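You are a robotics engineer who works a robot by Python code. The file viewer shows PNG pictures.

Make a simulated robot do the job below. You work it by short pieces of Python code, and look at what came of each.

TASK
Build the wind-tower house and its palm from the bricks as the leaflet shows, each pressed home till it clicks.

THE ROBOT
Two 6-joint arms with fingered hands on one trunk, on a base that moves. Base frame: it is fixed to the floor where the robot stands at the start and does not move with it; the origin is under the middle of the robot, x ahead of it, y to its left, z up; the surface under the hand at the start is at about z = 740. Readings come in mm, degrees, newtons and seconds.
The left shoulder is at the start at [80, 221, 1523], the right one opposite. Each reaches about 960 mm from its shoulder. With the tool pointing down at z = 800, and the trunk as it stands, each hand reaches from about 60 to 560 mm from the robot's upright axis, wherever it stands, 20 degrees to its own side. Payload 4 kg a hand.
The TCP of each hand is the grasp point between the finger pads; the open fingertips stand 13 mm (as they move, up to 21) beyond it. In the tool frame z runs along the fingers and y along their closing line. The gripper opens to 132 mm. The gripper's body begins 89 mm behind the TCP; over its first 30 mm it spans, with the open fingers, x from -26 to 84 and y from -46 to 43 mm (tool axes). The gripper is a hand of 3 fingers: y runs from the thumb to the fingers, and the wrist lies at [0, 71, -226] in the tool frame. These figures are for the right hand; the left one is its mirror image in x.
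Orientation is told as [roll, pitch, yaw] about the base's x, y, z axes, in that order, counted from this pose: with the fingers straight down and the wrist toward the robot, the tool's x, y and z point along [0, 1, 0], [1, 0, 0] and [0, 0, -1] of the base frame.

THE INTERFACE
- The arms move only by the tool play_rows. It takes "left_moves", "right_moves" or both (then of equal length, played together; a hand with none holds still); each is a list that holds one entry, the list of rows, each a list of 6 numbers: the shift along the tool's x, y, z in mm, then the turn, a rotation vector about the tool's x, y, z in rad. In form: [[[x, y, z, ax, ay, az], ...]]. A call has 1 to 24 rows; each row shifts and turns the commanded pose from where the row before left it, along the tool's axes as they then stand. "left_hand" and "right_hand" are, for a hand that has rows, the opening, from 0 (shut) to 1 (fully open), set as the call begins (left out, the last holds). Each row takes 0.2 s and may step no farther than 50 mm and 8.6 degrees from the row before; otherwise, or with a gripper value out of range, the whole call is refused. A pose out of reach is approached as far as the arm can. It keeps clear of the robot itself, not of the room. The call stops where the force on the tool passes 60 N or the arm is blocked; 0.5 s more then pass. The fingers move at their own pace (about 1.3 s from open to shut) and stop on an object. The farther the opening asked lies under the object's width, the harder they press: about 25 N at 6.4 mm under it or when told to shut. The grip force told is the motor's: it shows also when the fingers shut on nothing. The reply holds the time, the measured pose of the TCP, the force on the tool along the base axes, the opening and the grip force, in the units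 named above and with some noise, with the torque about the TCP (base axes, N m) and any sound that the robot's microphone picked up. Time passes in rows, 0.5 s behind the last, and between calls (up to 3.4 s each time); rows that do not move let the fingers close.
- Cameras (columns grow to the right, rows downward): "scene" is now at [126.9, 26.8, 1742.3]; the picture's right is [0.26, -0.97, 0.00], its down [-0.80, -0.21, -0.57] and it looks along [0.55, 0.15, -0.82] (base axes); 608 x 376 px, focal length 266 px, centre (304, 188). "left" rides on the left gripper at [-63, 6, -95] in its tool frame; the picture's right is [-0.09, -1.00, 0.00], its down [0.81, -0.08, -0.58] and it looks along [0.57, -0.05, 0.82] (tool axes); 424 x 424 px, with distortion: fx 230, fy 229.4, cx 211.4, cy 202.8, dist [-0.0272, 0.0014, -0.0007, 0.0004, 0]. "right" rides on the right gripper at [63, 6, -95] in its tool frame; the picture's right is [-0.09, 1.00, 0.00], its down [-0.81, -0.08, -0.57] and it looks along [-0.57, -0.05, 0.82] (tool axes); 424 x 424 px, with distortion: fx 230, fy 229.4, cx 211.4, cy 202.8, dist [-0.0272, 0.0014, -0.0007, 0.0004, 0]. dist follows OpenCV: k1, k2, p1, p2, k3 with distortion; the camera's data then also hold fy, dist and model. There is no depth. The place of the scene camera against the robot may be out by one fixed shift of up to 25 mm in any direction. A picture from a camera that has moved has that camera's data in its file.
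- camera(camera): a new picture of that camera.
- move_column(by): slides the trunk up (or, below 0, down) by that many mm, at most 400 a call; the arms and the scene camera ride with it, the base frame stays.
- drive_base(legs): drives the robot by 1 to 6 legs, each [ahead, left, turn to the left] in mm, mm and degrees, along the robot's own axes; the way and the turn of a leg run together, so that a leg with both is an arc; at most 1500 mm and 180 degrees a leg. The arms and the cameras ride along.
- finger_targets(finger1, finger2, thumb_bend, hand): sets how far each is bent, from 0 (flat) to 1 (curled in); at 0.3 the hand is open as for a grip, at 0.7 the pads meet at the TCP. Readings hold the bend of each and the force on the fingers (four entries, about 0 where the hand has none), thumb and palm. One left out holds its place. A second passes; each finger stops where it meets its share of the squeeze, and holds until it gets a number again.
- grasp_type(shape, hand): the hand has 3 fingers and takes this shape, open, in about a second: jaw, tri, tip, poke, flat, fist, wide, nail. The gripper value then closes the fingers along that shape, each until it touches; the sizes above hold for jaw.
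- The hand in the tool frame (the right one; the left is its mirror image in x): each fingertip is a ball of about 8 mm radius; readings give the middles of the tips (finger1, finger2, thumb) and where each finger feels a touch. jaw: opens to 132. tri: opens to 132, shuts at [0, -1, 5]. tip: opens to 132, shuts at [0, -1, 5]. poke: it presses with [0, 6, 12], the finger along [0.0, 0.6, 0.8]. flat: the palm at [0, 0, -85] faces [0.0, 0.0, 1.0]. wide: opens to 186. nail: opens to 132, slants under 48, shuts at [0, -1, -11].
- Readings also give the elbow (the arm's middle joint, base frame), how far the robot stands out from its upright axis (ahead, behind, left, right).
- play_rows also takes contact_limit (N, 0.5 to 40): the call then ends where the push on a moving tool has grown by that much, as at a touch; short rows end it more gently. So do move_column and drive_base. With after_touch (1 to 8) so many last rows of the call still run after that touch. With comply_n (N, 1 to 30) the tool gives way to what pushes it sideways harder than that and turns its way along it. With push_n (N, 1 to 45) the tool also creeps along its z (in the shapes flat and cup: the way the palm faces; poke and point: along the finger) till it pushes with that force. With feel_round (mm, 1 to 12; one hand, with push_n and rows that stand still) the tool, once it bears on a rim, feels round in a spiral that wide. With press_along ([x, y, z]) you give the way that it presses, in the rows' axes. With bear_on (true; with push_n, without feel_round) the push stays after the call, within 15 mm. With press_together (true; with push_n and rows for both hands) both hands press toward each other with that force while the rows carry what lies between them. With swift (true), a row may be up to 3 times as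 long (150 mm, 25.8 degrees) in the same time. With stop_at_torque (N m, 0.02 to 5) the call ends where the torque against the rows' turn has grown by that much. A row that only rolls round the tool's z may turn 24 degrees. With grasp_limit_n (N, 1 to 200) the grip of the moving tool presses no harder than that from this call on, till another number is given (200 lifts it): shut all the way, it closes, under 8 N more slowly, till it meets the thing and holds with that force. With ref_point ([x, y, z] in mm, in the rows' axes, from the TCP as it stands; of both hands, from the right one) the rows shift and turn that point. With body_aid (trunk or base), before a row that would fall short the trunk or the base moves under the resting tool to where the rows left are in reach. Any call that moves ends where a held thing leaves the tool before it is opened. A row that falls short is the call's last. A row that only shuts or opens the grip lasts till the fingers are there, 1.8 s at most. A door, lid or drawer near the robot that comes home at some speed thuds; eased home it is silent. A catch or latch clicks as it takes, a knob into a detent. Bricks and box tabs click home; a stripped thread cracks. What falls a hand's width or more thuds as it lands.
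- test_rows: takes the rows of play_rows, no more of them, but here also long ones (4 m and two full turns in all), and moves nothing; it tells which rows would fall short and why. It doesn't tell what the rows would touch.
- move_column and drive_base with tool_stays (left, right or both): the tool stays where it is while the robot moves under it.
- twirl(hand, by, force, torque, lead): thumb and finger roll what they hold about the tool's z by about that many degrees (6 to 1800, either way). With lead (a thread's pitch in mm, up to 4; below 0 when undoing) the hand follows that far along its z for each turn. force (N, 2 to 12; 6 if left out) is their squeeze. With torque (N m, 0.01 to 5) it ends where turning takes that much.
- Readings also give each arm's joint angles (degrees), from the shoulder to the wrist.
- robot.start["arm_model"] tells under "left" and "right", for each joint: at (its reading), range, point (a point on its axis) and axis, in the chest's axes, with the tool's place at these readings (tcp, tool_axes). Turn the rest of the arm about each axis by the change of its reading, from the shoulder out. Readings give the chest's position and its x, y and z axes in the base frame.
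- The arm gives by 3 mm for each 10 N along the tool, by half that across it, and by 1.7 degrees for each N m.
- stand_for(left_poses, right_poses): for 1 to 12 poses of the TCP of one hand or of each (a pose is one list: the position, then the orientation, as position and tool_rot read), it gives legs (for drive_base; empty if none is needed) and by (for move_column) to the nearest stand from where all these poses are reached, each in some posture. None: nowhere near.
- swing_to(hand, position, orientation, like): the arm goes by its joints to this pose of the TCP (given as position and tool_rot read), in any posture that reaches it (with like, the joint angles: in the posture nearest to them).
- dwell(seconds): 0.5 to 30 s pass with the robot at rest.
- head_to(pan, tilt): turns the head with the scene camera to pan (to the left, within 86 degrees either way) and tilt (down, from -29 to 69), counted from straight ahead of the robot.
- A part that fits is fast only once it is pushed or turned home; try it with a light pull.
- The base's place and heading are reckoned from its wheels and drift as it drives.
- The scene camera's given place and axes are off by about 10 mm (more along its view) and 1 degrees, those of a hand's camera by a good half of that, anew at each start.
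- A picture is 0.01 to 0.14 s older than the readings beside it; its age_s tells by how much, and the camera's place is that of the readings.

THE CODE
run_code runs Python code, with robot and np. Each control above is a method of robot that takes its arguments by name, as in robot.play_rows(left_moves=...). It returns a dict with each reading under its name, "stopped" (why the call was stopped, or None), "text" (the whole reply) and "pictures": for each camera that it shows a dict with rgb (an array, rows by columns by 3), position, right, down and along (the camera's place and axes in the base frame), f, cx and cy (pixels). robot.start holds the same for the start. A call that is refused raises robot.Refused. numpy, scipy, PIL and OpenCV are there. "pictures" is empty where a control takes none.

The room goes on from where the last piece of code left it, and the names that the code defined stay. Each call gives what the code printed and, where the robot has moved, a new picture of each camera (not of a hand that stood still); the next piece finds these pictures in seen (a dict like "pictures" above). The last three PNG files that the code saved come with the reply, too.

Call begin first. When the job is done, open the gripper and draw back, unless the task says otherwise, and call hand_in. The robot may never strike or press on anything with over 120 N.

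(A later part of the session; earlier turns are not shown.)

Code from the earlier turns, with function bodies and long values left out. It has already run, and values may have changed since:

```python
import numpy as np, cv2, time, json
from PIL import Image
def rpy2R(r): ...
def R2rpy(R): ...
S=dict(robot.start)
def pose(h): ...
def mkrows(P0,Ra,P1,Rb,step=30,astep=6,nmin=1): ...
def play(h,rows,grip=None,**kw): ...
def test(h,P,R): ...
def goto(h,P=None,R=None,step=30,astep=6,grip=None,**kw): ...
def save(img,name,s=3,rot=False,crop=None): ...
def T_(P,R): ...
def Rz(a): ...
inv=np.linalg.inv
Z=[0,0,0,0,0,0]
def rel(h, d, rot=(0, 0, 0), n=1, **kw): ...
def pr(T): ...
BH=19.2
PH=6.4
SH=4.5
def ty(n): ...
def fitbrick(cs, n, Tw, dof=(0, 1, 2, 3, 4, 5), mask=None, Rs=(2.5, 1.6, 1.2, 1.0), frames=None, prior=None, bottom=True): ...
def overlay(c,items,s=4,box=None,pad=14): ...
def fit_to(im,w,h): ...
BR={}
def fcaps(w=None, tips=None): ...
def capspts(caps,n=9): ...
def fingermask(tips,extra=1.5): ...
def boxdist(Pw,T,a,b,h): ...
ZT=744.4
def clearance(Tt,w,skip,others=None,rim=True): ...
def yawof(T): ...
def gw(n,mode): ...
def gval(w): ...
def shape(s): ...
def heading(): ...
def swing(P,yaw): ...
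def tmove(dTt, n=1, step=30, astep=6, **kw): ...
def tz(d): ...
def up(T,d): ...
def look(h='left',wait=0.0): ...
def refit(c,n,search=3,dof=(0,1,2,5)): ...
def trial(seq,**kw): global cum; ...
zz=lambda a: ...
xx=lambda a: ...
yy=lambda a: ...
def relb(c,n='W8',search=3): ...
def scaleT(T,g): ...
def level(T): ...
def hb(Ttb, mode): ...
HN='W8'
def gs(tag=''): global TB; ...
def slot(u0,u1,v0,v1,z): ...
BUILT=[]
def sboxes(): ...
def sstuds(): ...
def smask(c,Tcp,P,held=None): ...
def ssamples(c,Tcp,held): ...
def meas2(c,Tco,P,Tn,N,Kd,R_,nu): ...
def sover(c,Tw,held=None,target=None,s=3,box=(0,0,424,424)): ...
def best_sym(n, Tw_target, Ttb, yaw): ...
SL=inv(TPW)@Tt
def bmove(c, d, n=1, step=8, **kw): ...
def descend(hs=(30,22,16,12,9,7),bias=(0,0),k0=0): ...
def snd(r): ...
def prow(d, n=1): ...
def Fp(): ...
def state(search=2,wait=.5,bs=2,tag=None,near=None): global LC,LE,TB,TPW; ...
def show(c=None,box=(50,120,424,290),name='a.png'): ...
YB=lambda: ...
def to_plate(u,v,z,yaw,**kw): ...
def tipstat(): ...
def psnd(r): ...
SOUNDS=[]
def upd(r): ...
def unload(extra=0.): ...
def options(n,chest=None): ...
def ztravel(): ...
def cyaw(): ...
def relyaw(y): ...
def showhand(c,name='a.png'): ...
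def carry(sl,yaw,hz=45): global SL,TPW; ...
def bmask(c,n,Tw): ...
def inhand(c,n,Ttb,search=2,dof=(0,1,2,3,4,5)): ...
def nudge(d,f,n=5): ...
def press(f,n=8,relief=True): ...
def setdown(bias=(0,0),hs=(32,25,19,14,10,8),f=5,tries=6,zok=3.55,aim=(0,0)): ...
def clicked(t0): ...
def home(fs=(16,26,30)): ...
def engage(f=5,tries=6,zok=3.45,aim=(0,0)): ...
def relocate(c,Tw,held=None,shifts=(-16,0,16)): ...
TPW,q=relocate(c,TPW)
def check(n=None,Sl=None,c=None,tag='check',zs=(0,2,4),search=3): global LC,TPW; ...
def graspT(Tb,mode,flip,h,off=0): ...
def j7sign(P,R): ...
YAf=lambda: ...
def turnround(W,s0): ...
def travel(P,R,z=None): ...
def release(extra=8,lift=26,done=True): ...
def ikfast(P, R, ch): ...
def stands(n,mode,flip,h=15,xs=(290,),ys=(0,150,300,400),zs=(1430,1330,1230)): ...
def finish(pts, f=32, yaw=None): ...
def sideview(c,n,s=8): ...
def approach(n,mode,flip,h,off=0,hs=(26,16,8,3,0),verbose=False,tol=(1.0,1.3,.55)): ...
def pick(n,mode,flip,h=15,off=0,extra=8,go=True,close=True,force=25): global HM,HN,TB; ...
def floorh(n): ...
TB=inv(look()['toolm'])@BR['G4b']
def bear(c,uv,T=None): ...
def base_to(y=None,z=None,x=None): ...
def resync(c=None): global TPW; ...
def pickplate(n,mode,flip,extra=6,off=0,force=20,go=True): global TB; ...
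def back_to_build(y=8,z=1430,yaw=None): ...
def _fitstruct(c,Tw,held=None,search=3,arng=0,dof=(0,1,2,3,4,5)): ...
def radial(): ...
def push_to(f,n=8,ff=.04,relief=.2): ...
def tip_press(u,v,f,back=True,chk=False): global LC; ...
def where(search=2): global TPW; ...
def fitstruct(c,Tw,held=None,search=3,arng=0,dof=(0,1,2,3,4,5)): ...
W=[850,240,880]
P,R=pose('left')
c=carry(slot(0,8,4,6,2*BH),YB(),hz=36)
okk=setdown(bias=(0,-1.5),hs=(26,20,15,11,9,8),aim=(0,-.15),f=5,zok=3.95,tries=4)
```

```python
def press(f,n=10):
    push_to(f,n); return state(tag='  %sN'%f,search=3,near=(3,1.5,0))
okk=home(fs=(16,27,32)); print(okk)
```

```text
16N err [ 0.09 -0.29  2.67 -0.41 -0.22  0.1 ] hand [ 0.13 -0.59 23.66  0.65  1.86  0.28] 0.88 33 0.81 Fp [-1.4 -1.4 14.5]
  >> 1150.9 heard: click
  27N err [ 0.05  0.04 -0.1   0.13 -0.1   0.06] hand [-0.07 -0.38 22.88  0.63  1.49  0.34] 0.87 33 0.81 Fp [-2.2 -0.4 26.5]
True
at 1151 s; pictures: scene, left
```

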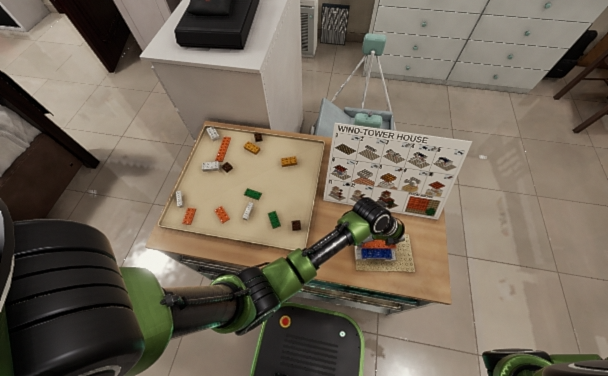

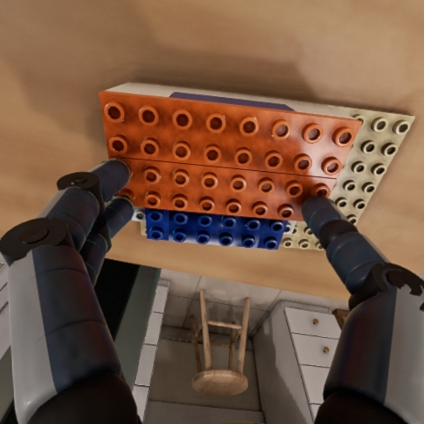

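```python
play('left',[Z]*8,push_n=1.0); play('left',[Z]*3,grip=gval(108)); rel('left',[0,0,8],n=2,contact_limit=5); play('left',[Z],grip=gval(125)); rel('left',[0,0,25],n=3); e,c=check(); BUILT.append((HN,SL.copy()))
ROLL=3.5; stands('W4e','w',1,xs=(298,),ys=(20,),zs=(1430,1380,1330,1280))
def stage(x,y,ang,extra=8):
    T=T_([x,y,ZT],Rz(ang)); Tt=best_sym(HN,T,TB,cyaw()); G=Tt@inv(TB); w=gw(HN,HM); a,b,h=ty(HN)
    pts=np.array([[i,j,h/2] for i in np.linspace(-a*8,a*8,9) for j in (-b*8,b*8)])@Tt[:3,:3].T+Tt[:3,3]
    print('stage',HN,round(yawof(G)),clearance(G,w+extra,HN),min((round(boxdist(pts,T2,ty(n)[0]*8,ty(n)[1]*8,20).min()),n) for n,T2 in BR.items()))
    travel(up(G,32)[:3,3],G[:3,:3],z=830); r=goto('left',up(G,5)[:3,3],G[:3,:3],step=6,contact_limit=3)
    play('left',[Z]*14,push_n=2); print('  down',S['left_mean force']); c=look(); BR[HN]=level(c['toolm']@TB); BR[HN][2,3]=ZT
    play('left',[Z]*4,grip=gval(w+extra)); rel('left',[0,0,30],n=4)
    c=look(wait=.5); Tw,q=refit(c,HN,search=5); BR[HN]=Tw; print('  lies',pr(Tw),q['inl'])
```

```text
check O8b [ 0.06  0.08 -0.15  0.2  -0.08  0.02] 0.82 704 31 0.78
W4e w 1 -164 (7.8, 'O8a') [(7, 298, 20, 1380, 161), (6, 298, 20, 1330, 164), (5, 298, 20, 1280, 165)]
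at 1158 s; pictures: scene, left
```

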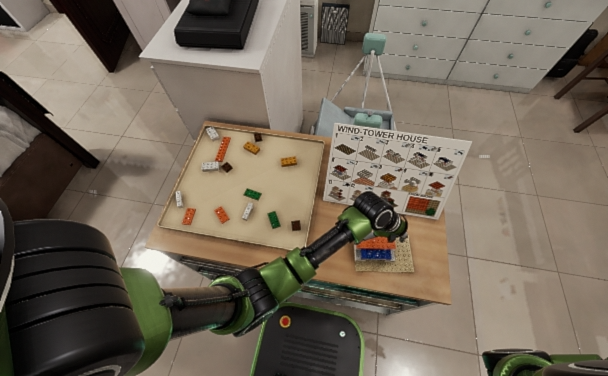

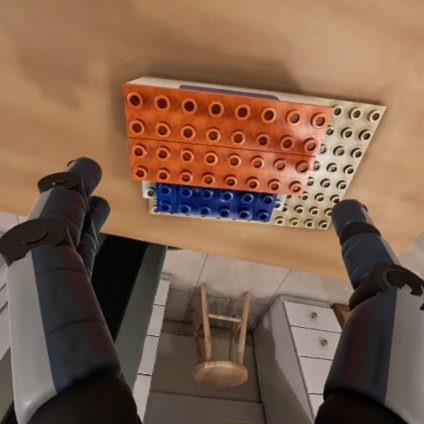

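```python
goto('left',[790,260,870],[0,0,125]); base_to(z=1375); resync()
def travel(P,R,z=None):
    P=np.array(P,float); z=max(z or ztravel(),P[2]); P0,Ra=pose('left'); sg,sol=j7sign(P,R)
    if P0[1]>100 and P[1]>100: z=max(min(z,835),P[2])
    if P0[2]<z-8: goto('left',[P0[0],P0[1],z],Ra,step=20)
    P0,Ra=pose('left'); way=[]; s0=np.sign(S['left_joint angles'][6])
    if (P0[1]-60)*(P[1]-60)<0:
        if P0[1]>60 and P0[0]>790: way.append([770,max(P0[1]-60,190),z])
        if P[1]>60 and P[0]>790: way.append([770,max(P[1]-60,190),z])
    if s0!=sg:
        W=[S['chest position'][0]+550,S['chest position'][1]+222,max(z,880)]; print('  turn',cyaw(),'->',R2rpy(R)[2].round())
        if W[1]<190: raise RuntimeError('too near the leaflet')
        if P0[1]<60: goto('left',[770,190,W[2]],[0,0,float(s0*125)])
        goto('left',W,[0,0,float(s0*120)]); turnround(W,s0); way=[[770,190,z]] if P[1]<60 else []
    for w in way: goto('left',w,[0,0,float(sg*125)])
    t=test('left',[P[0],P[1],z],R)
    if 'every row' not in t: raise RuntimeError(t)
    r=goto('left',[P[0],P[1],z],R)
    if z>P[2]+1: r=goto('left',P,R,step=20)
ROLL=3.5; c=pick('W4e','w',1,h=15,extra=4); stage(835,470,95)
```

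```text
base [295.9, 16.8, -0.3] [297.0, 20.3, 1376.3] hand [790.4, 261.5, 873.6] [12.0, 2.0, 0.0, 111.0, 37.0, -93.0, 121.0] elbow [425.9, 250.9, 1004.3]
resync 3 [-1.1 -0.5] [0.3 0.3]
W4e [923.93 530.35 763.79] -164 [(7.8, 'O8a'), (28.4, 'N2b')]
  at grasp [-0.48  0.22 -0.86  0.32 -0.02 -0.19] 0.85
  at grasp [0.69 0.37 0.09 0.   0.01 0.22] 0.83
  shut [ 1.39 -0.45 18.6   5.41  1.12  0.48] 0.92 w 28.4 gf 24.7 ff [12.5, 11.8, 0.1, 0.1, 24.4, 0.0] [ 22.2   5.7  22.3   4.4 -21.3   3. ] touch [[-10.2, 16.3, 4.2], [11.6, 17.0, 4.2], [-0.5, -14.8, 3.7]] F [1.0, -0.6, 0.4]
  lifted [ 1.3  -0.42 18.52  5.35  1.06  0.53] 0.89 w 28.4 gf 24.9 ff [12.6, 11.7, 0.1, 0.1, 24.3, 0.0] [ 22.2   5.7  22.3   4.4 -21.3   3. ] touch [[-11.0, 16.1, 4.9], [11.3, 15.6, 3.9], [0.5, -14.5, 2.5]] F [0.4, -0.5, 0.6]
stage W4e -174 [(30.0, 'N2b'), (41.0, 'O4b')] (57, 'O4b')
  down [0.11, 0.01, 0.82]
  lies [833.46 468.67 744.19  -0.     0.   -84.81] 0.92
at 1195 s; pictures: scene, right, left
```

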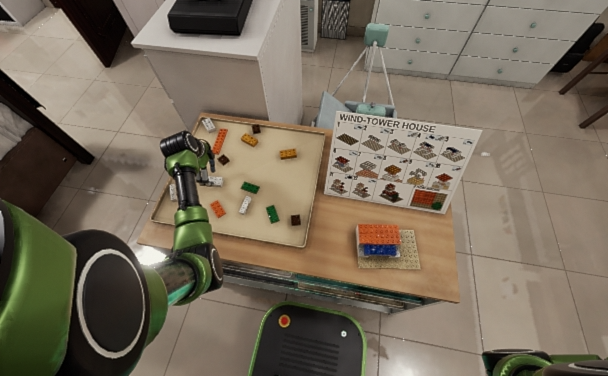

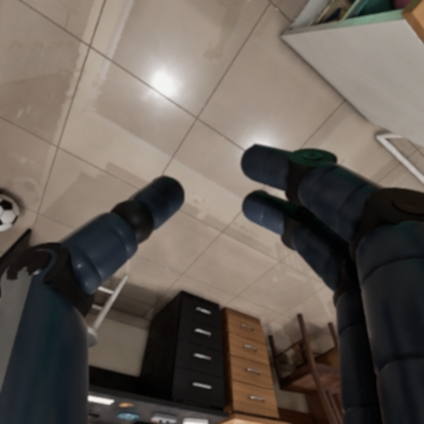

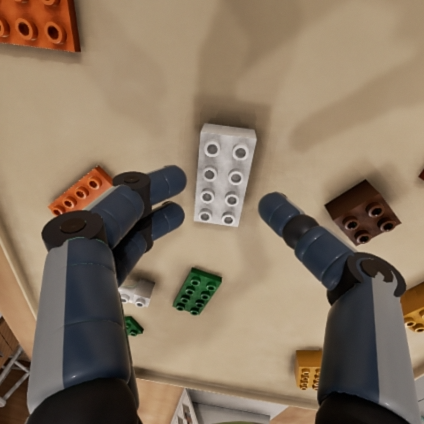

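```python
goto('left',[900,430,850],[0,0,160]); base_to(z=1265)
ROLL=0.3; c=pickplate('O8a','e',1,extra=6); showhand(c)
```

```text
base [295.9, 16.8, -0.3] [297.5, 20.3, 1268.7] hand [902.4, 430.6, 849.9] [25.0, 24.0, 0.0, 96.0, 27.0, -89.0, 142.0] elbow [546.1, 320.8, 942.7]
O8a [1022.75  512.5   761.8 ] -178 [(13.1, 'N2b'), (20.1, 'rim')]
  at grasp [ 0.42 -0.03  0.16 -0.26  0.    0.05] 0.81
  floor (array([-0.26,  0.08, 13.22,  0.04,  0.01,  0.06]), 0.78) [-0.11, 0.13, 2.03] [0.0, 0.03, 0.03]
  shut [ 0.32 -1.38 17.64  0.55  0.89  0.09] 0.84 w 112.1 gf 5.3 ff [1.3, 1.2, 0.0, 0.1, 3.6, 0.1] [ 62.7   6.   64.9   5.8 -63.2   4.4] touch [[-9.9, 59.2, 9.0], [10.3, 60.7, 9.7], [-0.1, -61.0, 6.4]] F [0.8, 0.8, 1.5]
  firm [ 0.04 -0.87 23.17  0.96  0.8   0.09] 0.85 w 96.4 gf 16.9 ff [6.4, 6.6, 0.0, 0.0, 12.1, 0.0] [ 55.7   5.5  55.6   6.5 -54.9   4.4] touch [[-8.7, 58.4, 14.1], [10.4, 58.2, 13.3], [3.6, -61.3, 12.8]] F [1.3, 0.5, 2.5]
  lifted [-0.17 -0.52 23.1   1.11 -0.21  0.06] 0.79 w 96.4 gf 15.7 ff [7.3, 7.5, 0.1, 0.0, 14.4, 0.1] [ 57.4   5.8  56.9   6.  -54.9   4.4] touch [[-8.7, 60.1, 13.6], [9.4, 59.4, 14.5], [3.1, -60.2, 13.4]] F [-0.4, 0.5, -0.7]
at 1221 s; pictures: scene, right, left, a.png
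```

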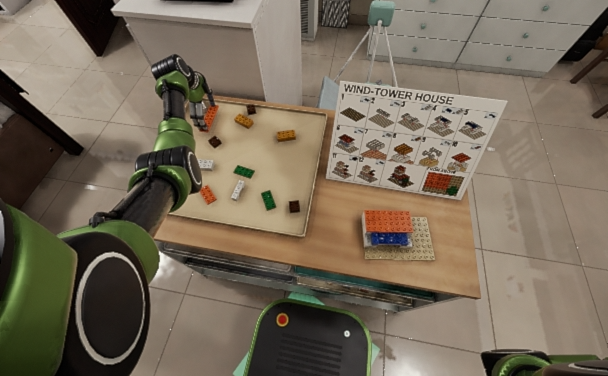

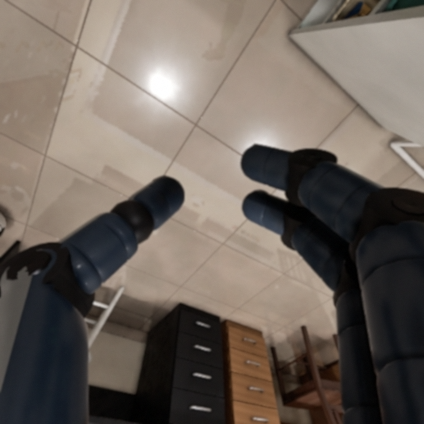

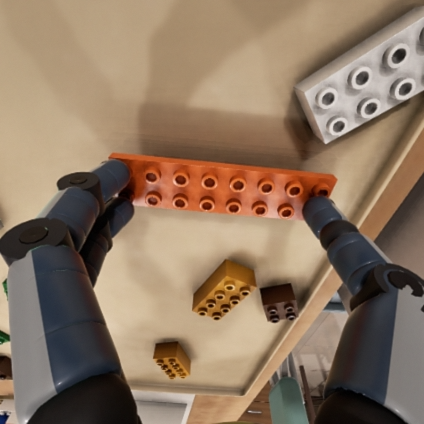

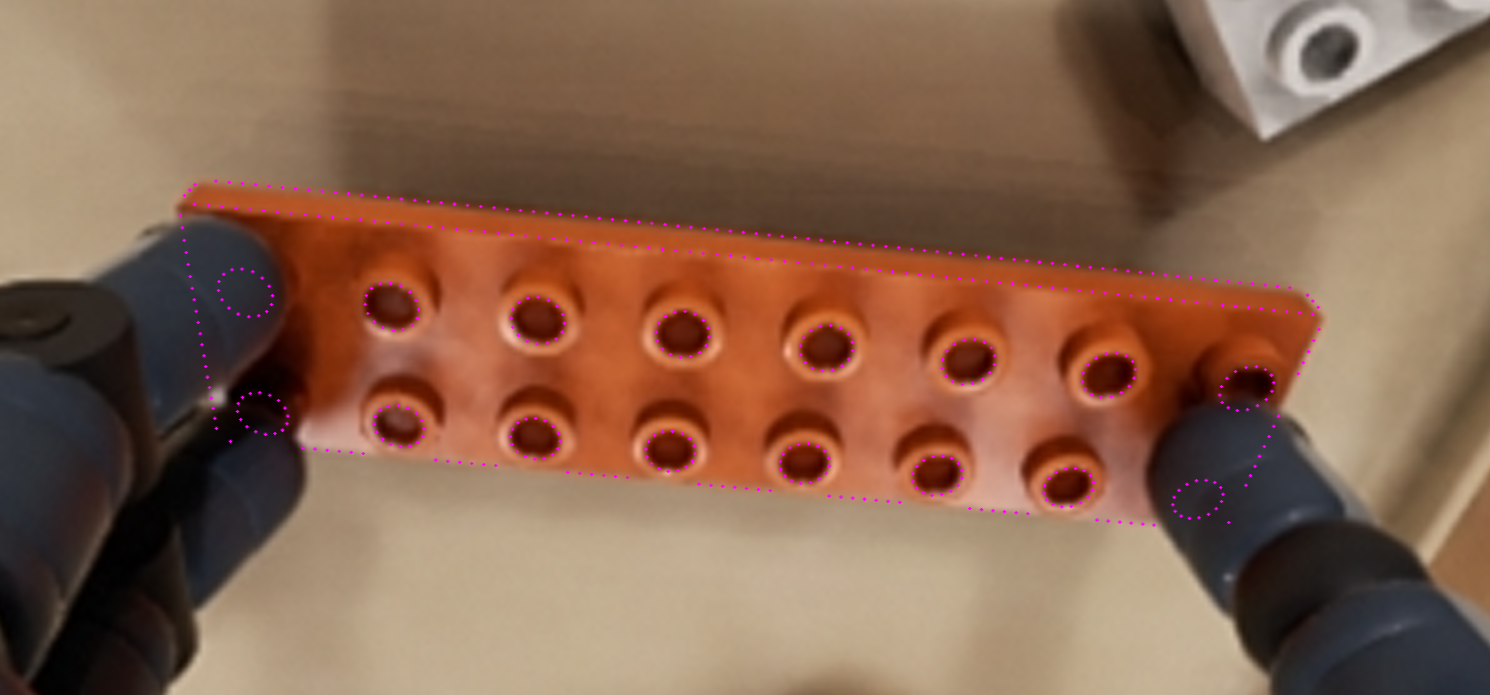

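```python
P,R=pose('left'); goto('left',[P[0],P[1],840],R,step=15); goto('left',[880,400,860],[0,0,150],step=20); base_to(z=1430); goto('left',[790,260,870],[0,0,120],step=20); gs('mid')
c=carry(slot(0,8,2,4,2*BH),YB(),hz=36)
Image.fromarray(sover(c,TPW,(HN,TB),(HN,SL),s=3,box=(0,0,424,340))).save('a.png')
okk=setdown(bias=(0,-1.5),hs=(26,20,15,11,9,8),aim=(0,-.15),f=5,zok=3.9,tries=4); print(okk)
if okk: print(home(fs=(16,27,38)))
```

```text
base [295.9, 16.8, -0.3] [297.5, 20.8, 1429.4] hand [879.2, 399.4, 860.8] [24.0, 16.0, 0.0, 82.0, 33.0, -74.0, 123.0] elbow [498.2, 294.5, 1078.8]
mid [-0.08 -0.56 23.59  1.03 -0.68  0.16] 0.78 w 96.7 gf 17.4 ff [7.5, 7.0, 0.0, 0.1, 19.1, 0.0] [ 57.4   5.8  56.9   6.  -54.9   4.4] touch [[-8.6, 59.9, 13.9], [7.9, 60.4, 14.1], [0.0, -59.4, 12.9]] F [-0.2, 1.3, 0.1]
left P [679.2, -138.6, 843.6] rot [0.6, -0.7, 99.0] F [0.2, -0.2, -0.2] w 96.6 gf 16.5 q [-46, 7, 0, 91, 24, -66, 142] stop None
  over [-0.44 -0.56 23.52  0.86 -1.13  0.21] 0.85 w 96.6 gf 16.5 ff [7.4, 6.8, 0.0, 0.0, 16.6, 0.0] [ 57.4   5.8  56.9   6.  -54.9   4.4] touch [[-8.6, 59.8, 13.5], [8.1, 59.4, 14.3], [1.2, -60.4, 12.2]] F [0.2, -0.2, -0.2]
  plate [623.3  -82.97 745.82   0.01   0.05 -81.  ] {'studs': 51, 'mad': 0.2, 'inl': 0.87} moved [-0.2  1.4  0.  -0.   0.   0.1]
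  None err [-0.25 -1.49 35.35  0.53 -0.24 -0.27] hand [-0.43 -0.56 23.53  0.86 -1.11  0.22] 0.84 51 0.88 Fp [ 0.1 -0.3  0.2]
  26 err [ 1.17 -2.72 26.2  -0.15  0.41  0.14] hand [-0.41 -0.56 23.56  0.82 -1.09  0.26] 0.85 44 0.9 Fp [-0.3  0.5  0.1]
  20 err [ 0.42 -0.54 19.25 -0.34 -0.08  0.21] hand [-0.37 -0.58 23.6   0.91 -1.    0.19] 0.86 43 0.87 Fp [ 0.3 -0.   0.4]
  15 err [ 1.26 -0.76 15.37  0.13  0.    0.2 ] hand [-0.39 -0.57 23.58  0.89 -0.99  0.21] 0.86 43 0.89 Fp [-0.  -0.3 -0.5]
  11 err [ 0.53 -1.39 10.7   0.06  0.04 -0.27] hand [-0.39 -0.58 23.58  0.92 -1.01  0.18] 0.86 43 0.9 Fp [ 0.   0.4 -0.4]
  9 err [ 0.55 -1.71  8.8   0.07  0.03 -0.26] hand [-0.38 -0.58 23.6   0.93 -1.    0.17] 0.88 43 0.9 Fp [-0.1 -0.   0.1]
  end 8 err [-0.35 -1.57  8.29  0.02  0.06  0.26] hand [-0.38 -0.59 23.6   0.97 -1.    0.16] 0.87 43 0.88 Fp [ 0.  -0.  -0.6]
  low err [0.62 0.26 6.63 0.4  0.15 0.21] hand [-0.47 -0.57 23.57  0.88 -1.37  0.2 ] 0.77 43 0.9 Fp [-0.   0.1 -0.1]
  touch err [ 0.   -0.11  3.32  0.02 -0.1   0.09] hand [-0.41  0.09 23.47  0.9  -0.93  0.2 ] 0.88 44 0.9 Fp [-1.7 -0.2  6.3]
True
  16N err [ 0.02 -0.12  3.06 -0.6  -0.21  0.06] hand [-0.23  0.36 22.62  0.89 -0.2   0.28] 0.89 44 0.91 Fp [-0.6 -1.7 15.7]
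  27N err [ 0.06 -0.13  2.74 -0.4  -0.4   0.08] hand [-0.23  1.16 21.68  0.97 -0.17  0.25] 0.89 43 0.88 Fp [-2.5 -0.2 26.6]
  >> 1253.9 heard: click
  38N err [-0.01  0.2  -0.02  0.3  -0.1   0.03] hand [-0.53  1.48 21.37  0.77 -0.89  0.3 ] 0.89 44 0.89 Fp [-1.7 -0.9 37.1]
True
at 1254 s; pictures: scene, right, left, a.png
```

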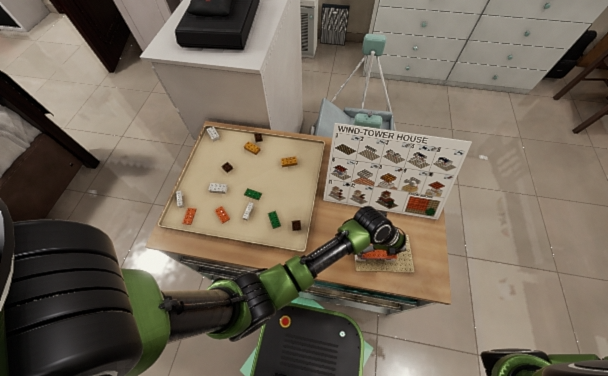

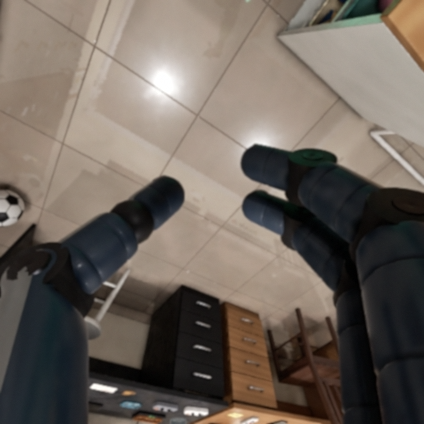

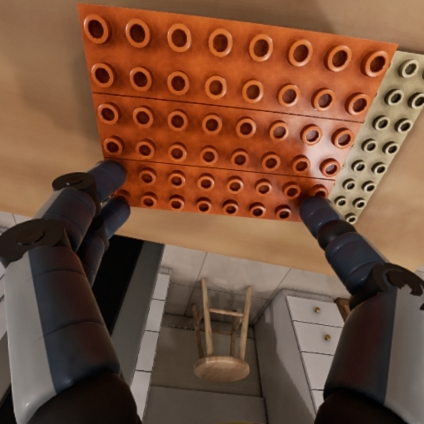

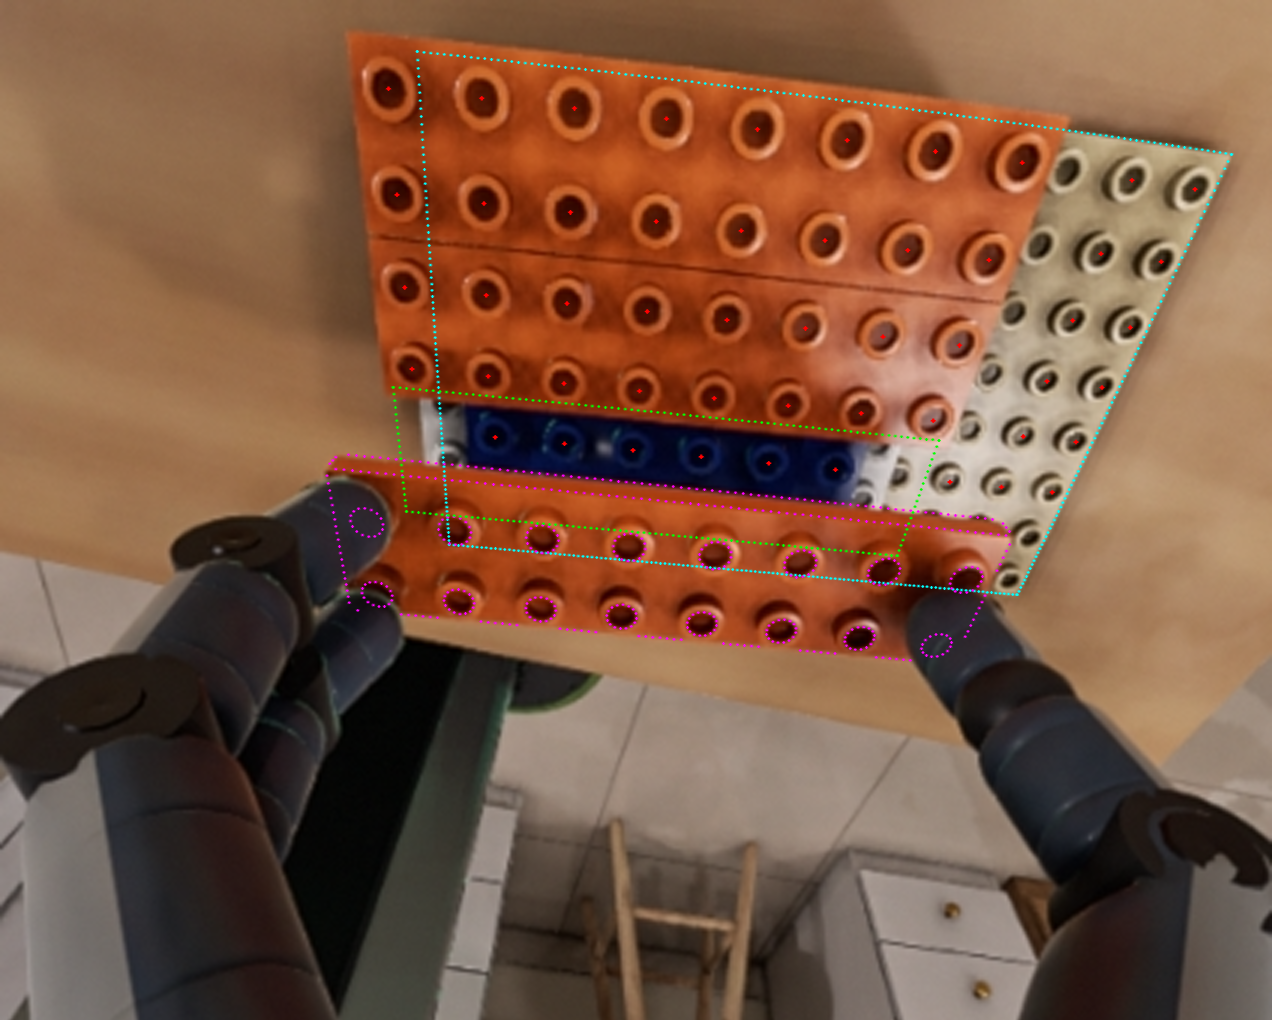

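```python
play('left',[Z]*8,push_n=1.0); play('left',[Z]*3,grip=gval(108)); rel('left',[0,0,8],n=2,contact_limit=5); play('left',[Z],grip=gval(125)); rel('left',[0,0,25],n=3); e,c=check(); BUILT.append((HN,SL.copy()))
goto('left',[770,200,880],[0,0,115]); base_to(z=1385); resync()
def flipfor(n,mode,yaw): return min((0,1),key=lambda f:abs(relyaw(yawof(graspT(BR[n],mode,f,15))-yaw)))
ROLL=1.0; c=pick('W4e','e',flipfor('W4e','e',95),h=16)
ZR=2*BH+PH
c=carry(slot(0,4,6,8,ZR),YB(),hz=38)
Image.fromarray(sover(c,TPW,(HN,TB),(HN,SL),s=3,box=(0,0,424,340))).save('a.png')
okk=setdown(hs=(26,20,15,11,9,8),aim=(0,-.3)); print(okk)
if okk: print(home(fs=(16,26)),S['left_finger forces'],S.get('left_touch'))
```

```text
check O8a [-0.01  0.2  -0.16  0.49 -0.18  0.02] 0.85 690 39 0.9
base [295.9, 16.8, -0.3] [297.3, 19.0, 1388.2] hand [772.9, 200.9, 877.7] [4.0, -0.0, 0.0, 112.0, 37.0, -94.0, 120.0] elbow [409.1, 245.5, 1011.4]
resync 3 [1.5 1.3] [0.2 0.4]
W4e [834.92 469.89 764.59] 95 [(52.8, 'G4a'), (64.0, 'O4b')]
  at grasp [ 0.36 -0.79  0.54  0.    0.39  0.01] 0.86
  shut [ 0.84  0.22 19.85  1.92  1.49  0.23] 0.85 w 57.2 gf 25.1 ff [13.3, 12.8, 0.1, 0.0, 26.0, 0.0] [ 36.9   5.   36.6   5.5 -37.5   3. ] touch [[-12.7, 31.7, 4.8], [11.9, 31.8, 4.6], [0.4, -30.7, 3.8]] F [0.7, 0.5, 0.0]
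  lifted [ 0.92  0.17 19.91  2.04  1.61  0.14] 0.9 w 57.2 gf 24.6 ff [13.5, 12.8, 0.0, 0.1, 26.0, 0.0] [ 36.9   5.   36.6   5.5 -37.5   3. ] touch [[-11.8, 32.1, 4.2], [12.5, 31.6, 5.8], [-0.3, -31.1, 3.4]] F [-0.2, -0.5, 0.0]
left P [739.3, -97.6, 842.2] rot [-2.1, -2.5, 99.3] F [0.4, 0.2, -0.1] w 57.3 gf 24.6 q [-39, 10, 0, 94, 24, -74, 137] stop None
  over [ 0.69 -0.21 20.13  1.71  1.46  0.07] 0.89 w 57.3 gf 24.6 ff [12.7, 11.9, 0.1, 0.0, 24.5, 0.0] [ 36.9   5.   36.6   5.5 -36.7   3.3] touch [[-11.5, 32.5, 5.1], [11.1, 31.6, 5.5], [-0.2, -31.8, 3.9]] F [0.4, 0.2, -0.1]
  plate [621.31 -80.78 745.63   0.06   0.06 -81.22] {'studs': 22, 'mad': 0.22, 'inl': 0.79} moved [ 1.5 -1.7 -0.   0.  -0.  -0.1]
  None err [ 2.01  2.3  31.74  0.56  0.48  0.41] hand [ 0.7  -0.21 20.14  1.71  1.47  0.08] 0.9 22 0.81 Fp [-0.1  0.1 -0.4]
  26 err [-0.96 -0.99 26.26 -0.11  0.08 -0.28] hand [ 0.68 -0.2  20.13  1.69  1.41  0.08] 0.89 22 0.8 Fp [ 0.2 -0.5 -0. ]
  20 err [-0.88 -0.42 20.42 -0.17  0.04 -0.27] hand [ 0.72 -0.21 20.13  1.71  1.48  0.09] 0.91 22 0.81 Fp [ 0.4  0.5 -0.1]
  15 err [-0.85 -0.86 15.31 -0.14  0.   -0.23] hand [ 0.71 -0.23 20.13  1.75  1.47  0.06] 0.9 27 0.83 Fp [ 0.1 -0.2 -0.1]
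  11 err [-0.05 -0.19 10.48 -0.14  0.09 -0.26] hand [ 0.71 -0.2  20.13  1.68  1.46  0.09] 0.91 28 0.86 Fp [-0.1 -0.1 -0.2]
  9 err [-1.12 -0.62  9.65 -0.19  0.11  0.27] hand [ 0.7  -0.21 20.14  1.72  1.45  0.07] 0.9 24 0.84 Fp [-0.2 -0.5  0. ]
  end 8 err [-0.08 -0.92  8.96 -0.15  0.08  0.29] hand [ 0.7  -0.21 20.14  1.71  1.44  0.07] 0.9 28 0.86 Fp [-0.   0.3 -0.3]
  low err [-0.71 -1.16  7.48  1.7   0.43 -0.19] hand [ 0.29 -0.58 20.03  1.16 -0.08  0.07] 0.91 24 0.84 Fp [ 0.5 -0.1 -0.1]
  touch err [ 0.09 -0.68  3.11  0.94  0.29  0.06] hand [ 0.48 -0.5  19.69  1.21  0.69 -0.04] 0.89 22 0.86 Fp [-1.4  0.5  5.3]
True
  16N err [ 0.12 -0.7   2.53  0.58  0.27  0.06] hand [ 0.7  -0.47 18.91  1.01  1.17 -0.01] 0.91 22 0.84 Fp [-2.2 -0.9 16.6]
  26N err [ 0.14 -0.71  0.23  0.02 -0.77  0.09] hand [ 0.84  0.74 18.43  1.53  1.95 -0.16] 0.88 22 0.85 Fp [-0.8 -1.7 27.2]
False [13.6, 14.9, 0.1, 0.0, 35.1, 0.1] [[-12.2, 33.0, 4.8], [11.7, 33.2, 4.7], [1.3, -32.5, 5.9]]
at 1306 s; pictures: scene, right, left, a.png
```

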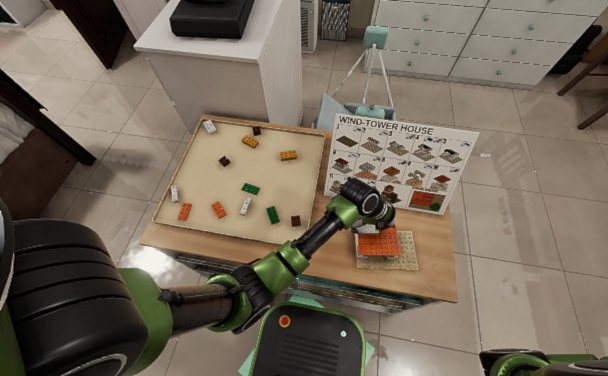

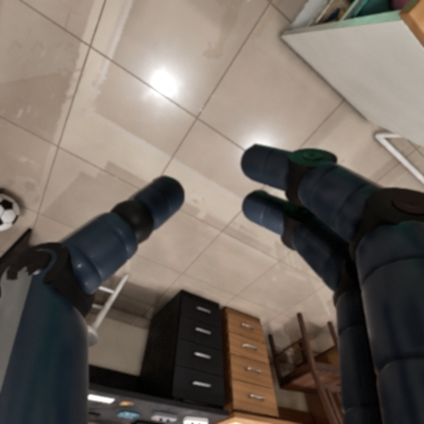

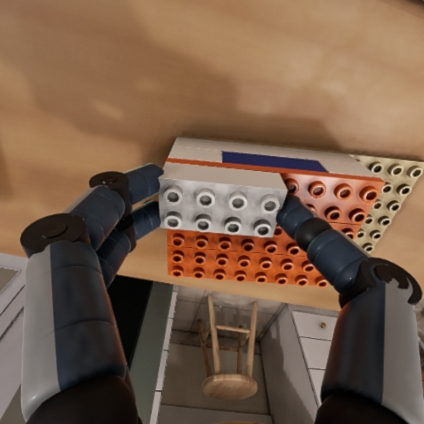

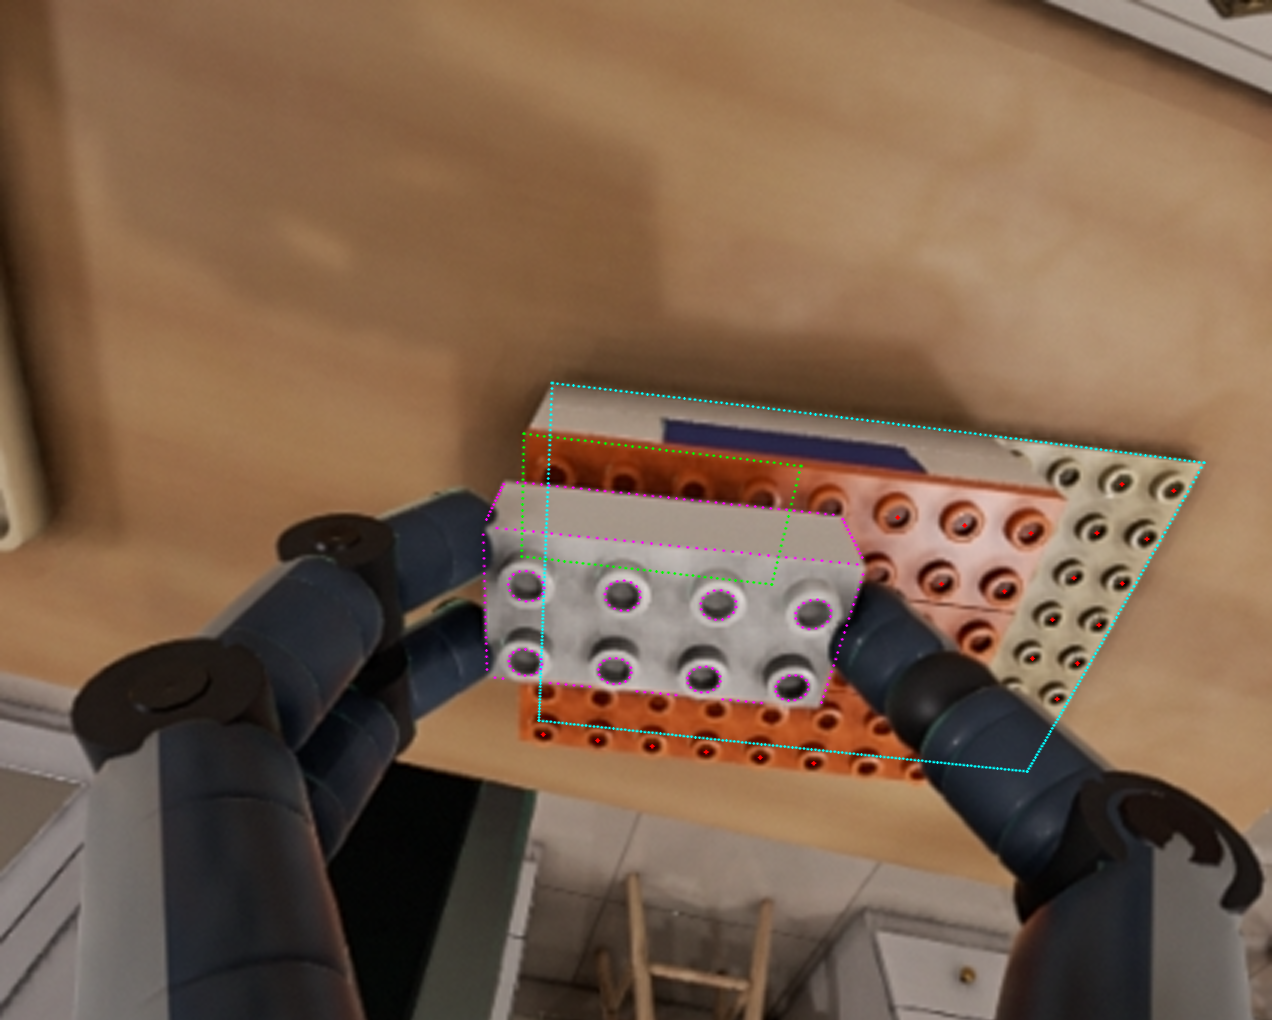

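```python
release(done=False); okk=finish([(46,111),(24,111),(32,102)],f=30); print(okk)
```

```text
check W4e [ 0.01 -0.52  0.33  0.11 -0.52  0.01] 0.93 427 31 0.84
  plate moved [-2.6 -0.8 -0.1 -0.   0.  -0.1]
  >> 1327.3 heard: click
press 46 111 [[3.0, -0.9, 12.4], [0.7, 0.2, 22.6]] [0.0, 0.0] 0.0 tcp [ 49.1 109.6  78.7]
True
at 1329 s; pictures: scene, left
```

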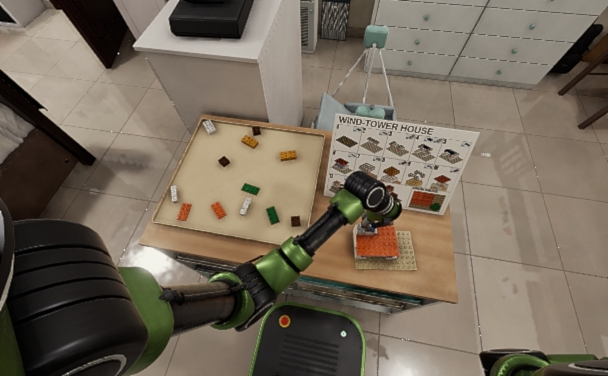

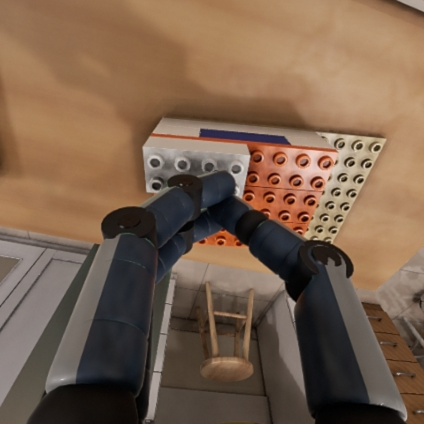

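```python
BUILT.append((HN,SL.copy()))
def ztravel():
    top=max([hi[2] for lo,hi in sboxes()]+[0])+SH
    return max(745.7+top+24+34,840.)
def goto(h,P=None,R=None,step=30,astep=6,grip=None,**kw):
    P0,Ra=pose(h)
    P=P0 if P is None else np.array(P,float)
    R=Ra if R is None else (rpy2R(R) if np.ndim(R)==1 else R)
    rows=mkrows(P0,Ra,P,R,step,astep)
    if not kw and np.linalg.norm(P-P0)>60: rows+= [Z]*2
    for i in range(0,len(rows),24):
        r=play(h,rows[i:i+24],grip=grip,**kw)
        if r['stopped']: print('STOPPED',r['stopped']); break
    return r
rel('left',[0,0,50],n=3); goto('left',[770,190,890],[0,0,120]); goto('left',[890,170,860],[0,0,130])
ROLL=3.5; stands('W4f','w',0,xs=(298,),ys=(380,420),zs=(1200,1170,1140))
base_to(y=410,z=1175); resync()
```

```text
W4f w 0 132 (10.6, 'rim') [(33, 298, 420, 1170, 130), (32, 298, 380, 1170, 127), (30, 298, 420, 1200, 127), (30, 298, 420, 1140, 132)]
  >> 1345.6 stops so far: 1
  >> 1345.6 stopped in leg 1: the robot was blocked (no touch is felt); the commanded pose is now the measured one
drive stopped in leg 1: the robot was blocked (no touch is felt); the commanded pose is now the measured one
  >> 1349.3 stops so far: 1
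base [294.5, 387.0, -0.6] [298.8, 386.1, 1177.4] hand [894.0, 529.2, 861.7] [-2.0, 28.0, 0.0, 110.0, 30.0, -105.0, 148.0] elbow [587.2, 597.7, 864.0]
  >> 1349.8 stops so far: 1
resync 2 [ 2.3 -2.4] [0.1 0. ]
at 1350 s; pictures: scene, right, left
```

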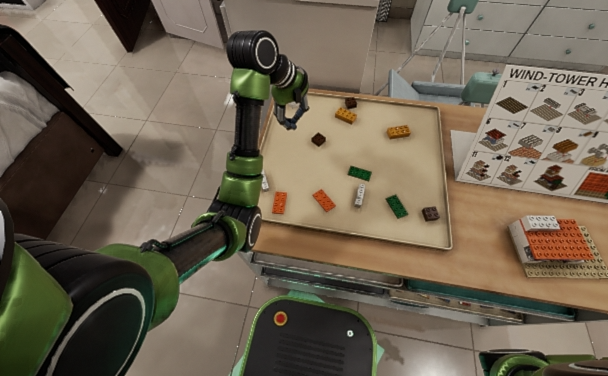

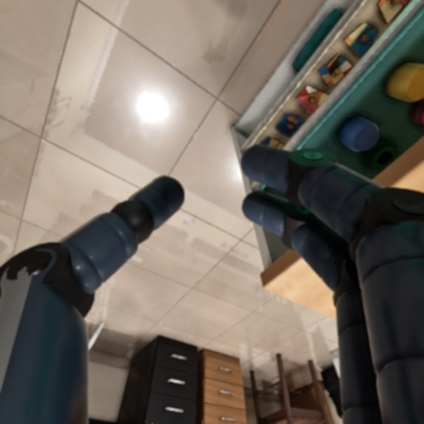

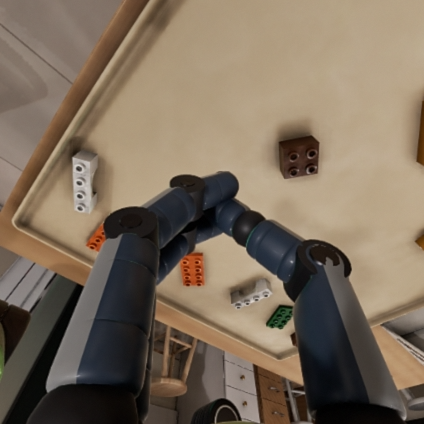

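```python
import inspect
r=robot.camera(camera='scene')
from PIL import Image
Image.fromarray(r['pictures']['scene']['rgb']).resize((1216,752)).save('sc.png')
print(r['text'])
```

```text
taken
at 1350 s; pictures: sc.png
```

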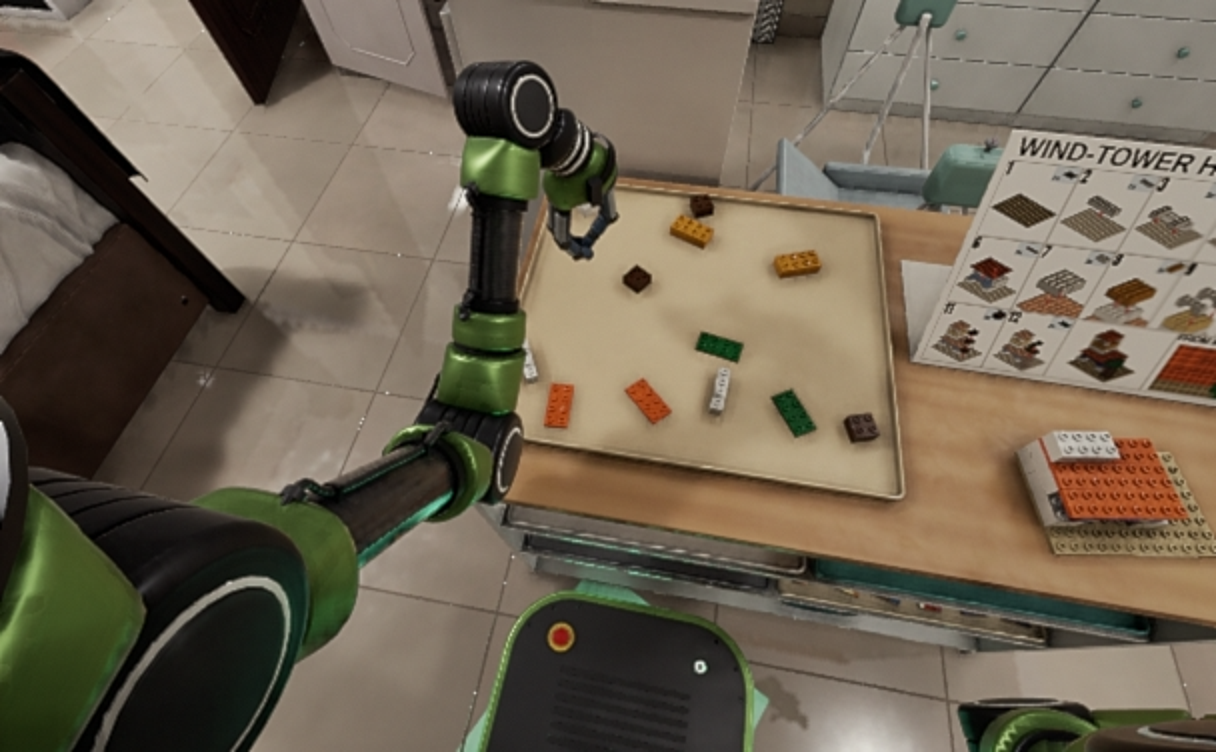

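```python
print({k:v for k,v in S.items() if k.startswith(('stands','robot','chest p','head'))})
upd(robot.head_to(pan=25,tilt=69))
r=robot.camera(camera='scene'); p=r['pictures']['scene']
save(p['rgb'],'sc.png',2)
save(p['rgb'],'sc2.png',5,crop=(230,200,480,376))
print({k:np.round(v,2) for k,v in p.items() if k!='rgb'})
```

```text
{'robot x, y, heading': [294.5, 387.0, -0.6], 'stands out': [665.0, 290.0, 294.0, 691.0], 'chest position': [298.7, 386.2, 1177.4], 'head pan, tilt': [10.0, 62.0]}
  >> 1351.0 stops so far: 1
{'position': array([ 393.7,  414.3, 1377.5]), 'right': array([ 0.41, -0.91, -0.  ]), 'down': array([-0.85, -0.38, -0.36]), 'along': array([ 0.33,  0.15, -0.93]), 'f': np.float64(266.1), 'cx': np.float64(304.0), 'cy': np.float64(188.0), 'age_s': np.float64(0.03)}
at 1351 s; pictures: scene, sc.png, sc2.png
```

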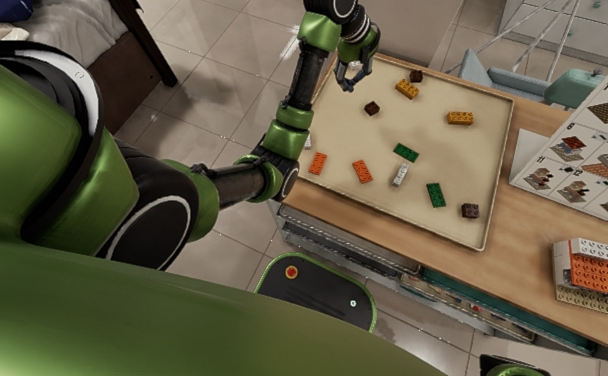

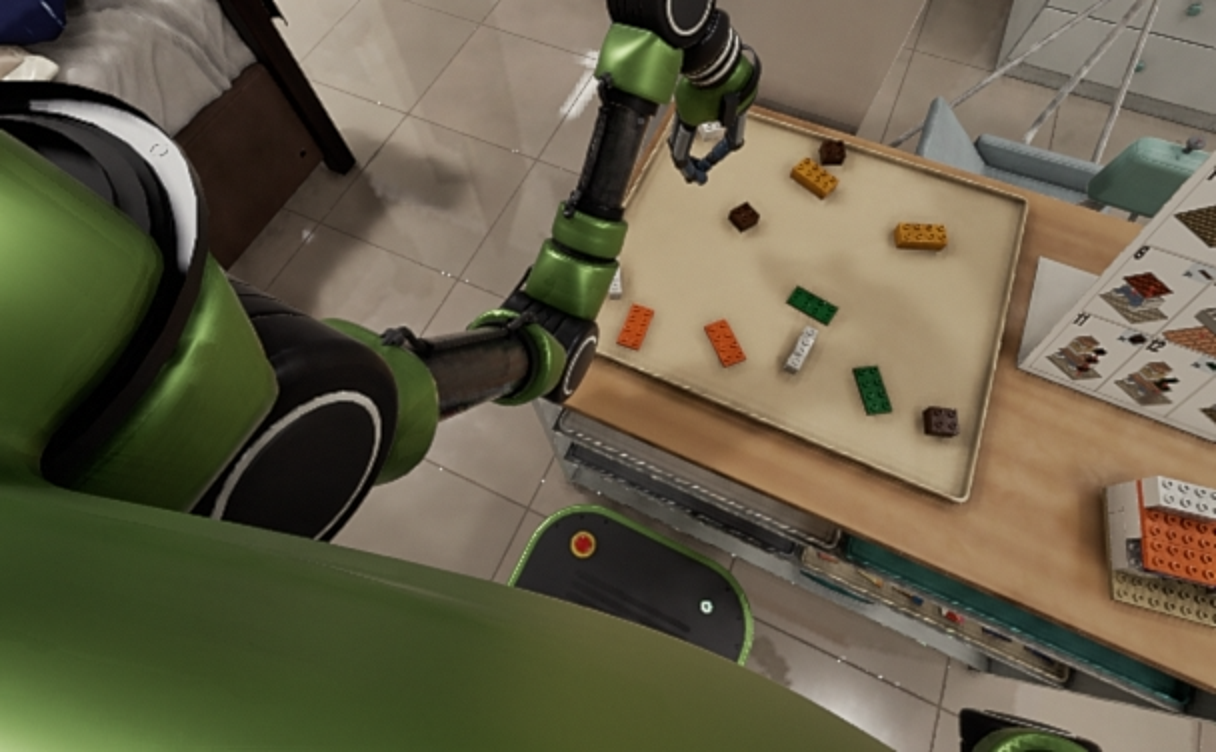

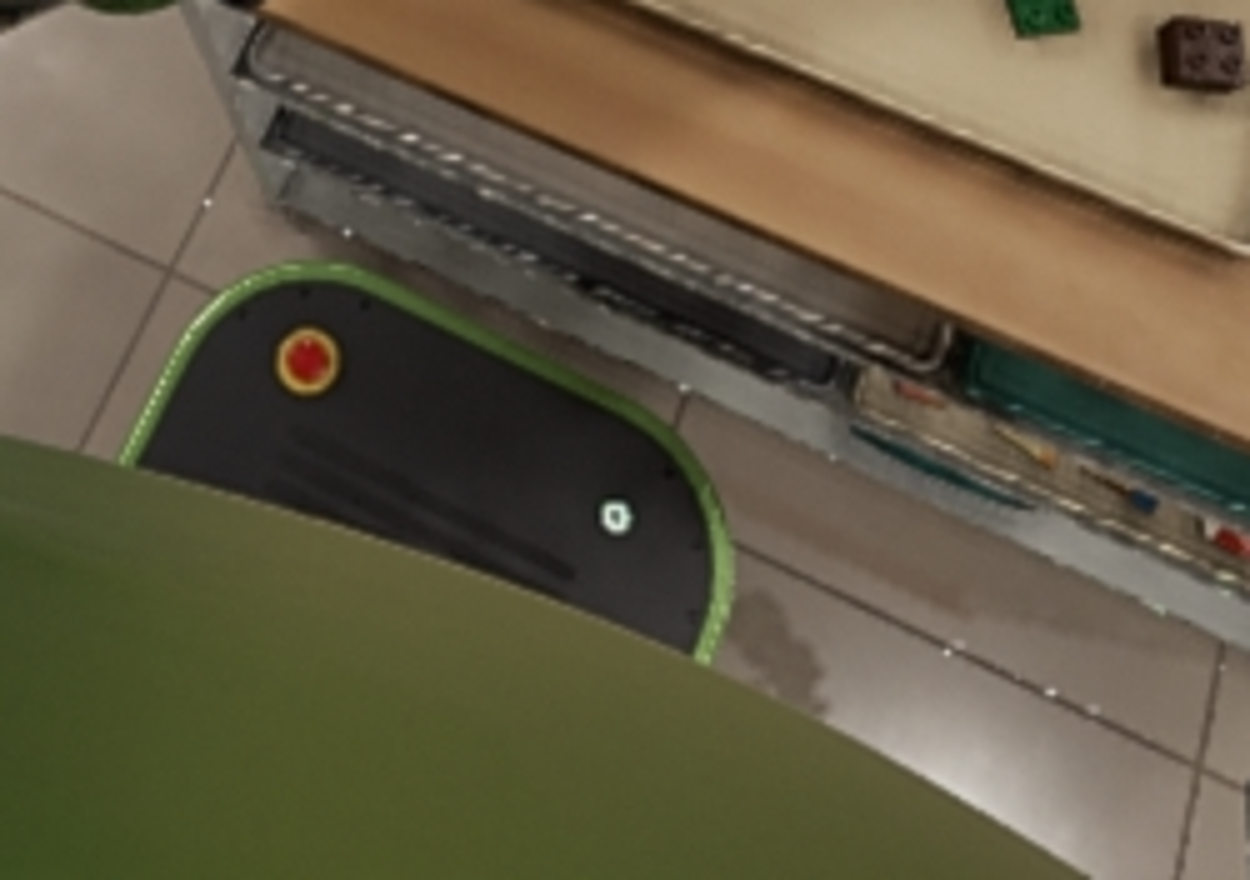

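```python
def upd(r):
    if 'text' in r and 'time_s' in r:
        for l in r['text'].split('\n'):
            if l.strip() and not l.startswith(('left_','right_','time_s','trunk','robot x','stands out','chest','head pan','stopped in row')) and 'joints allow' not in l:
                if l.startswith('stops so far') and l==S.get('_stops'): continue
                if l.startswith('stops so far'): S['_stops']=l
                print('  >>',r['time_s'],l); SOUNDS.append((r['time_s'],l))
    S.update({k:v for k,v in r.items() if k!='pictures'}); return r
upd(robot.head_to(pan=10,tilt=62))
ROLL=3.5
G=graspT(BR['W4f'],'w',0,15); print(pr(G),yawof(G),clearance(G,36,'W4f'))
print(test('left',up(G,45)[:3,3],G[:3,:3])); print(test('left',G[:3,3],G[:3,:3]))
```

```text
>> 1352.1 stops so far: 1
[1092.62  578.02  763.79  176.5     0.   -137.98] 132.0198230392338 [(10.6, 'rim'), (133.5, 'Y4a')]
every row is in reach
left fingertips at the last pose, as now bent (base frame): [[1101.0, 586.0, 806.0], [1082.0, 571.0, 806.0], [1092.0, 578.0, 808.0]]
every row is in reach
left fingertips at the last pose, as now bent (base frame): [[1101.0, 586.0, 760.0], [1082.0, 571.0, 761.0], [1092.0, 578.0, 763.0]]
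at 1352 s; pictures: scene
```

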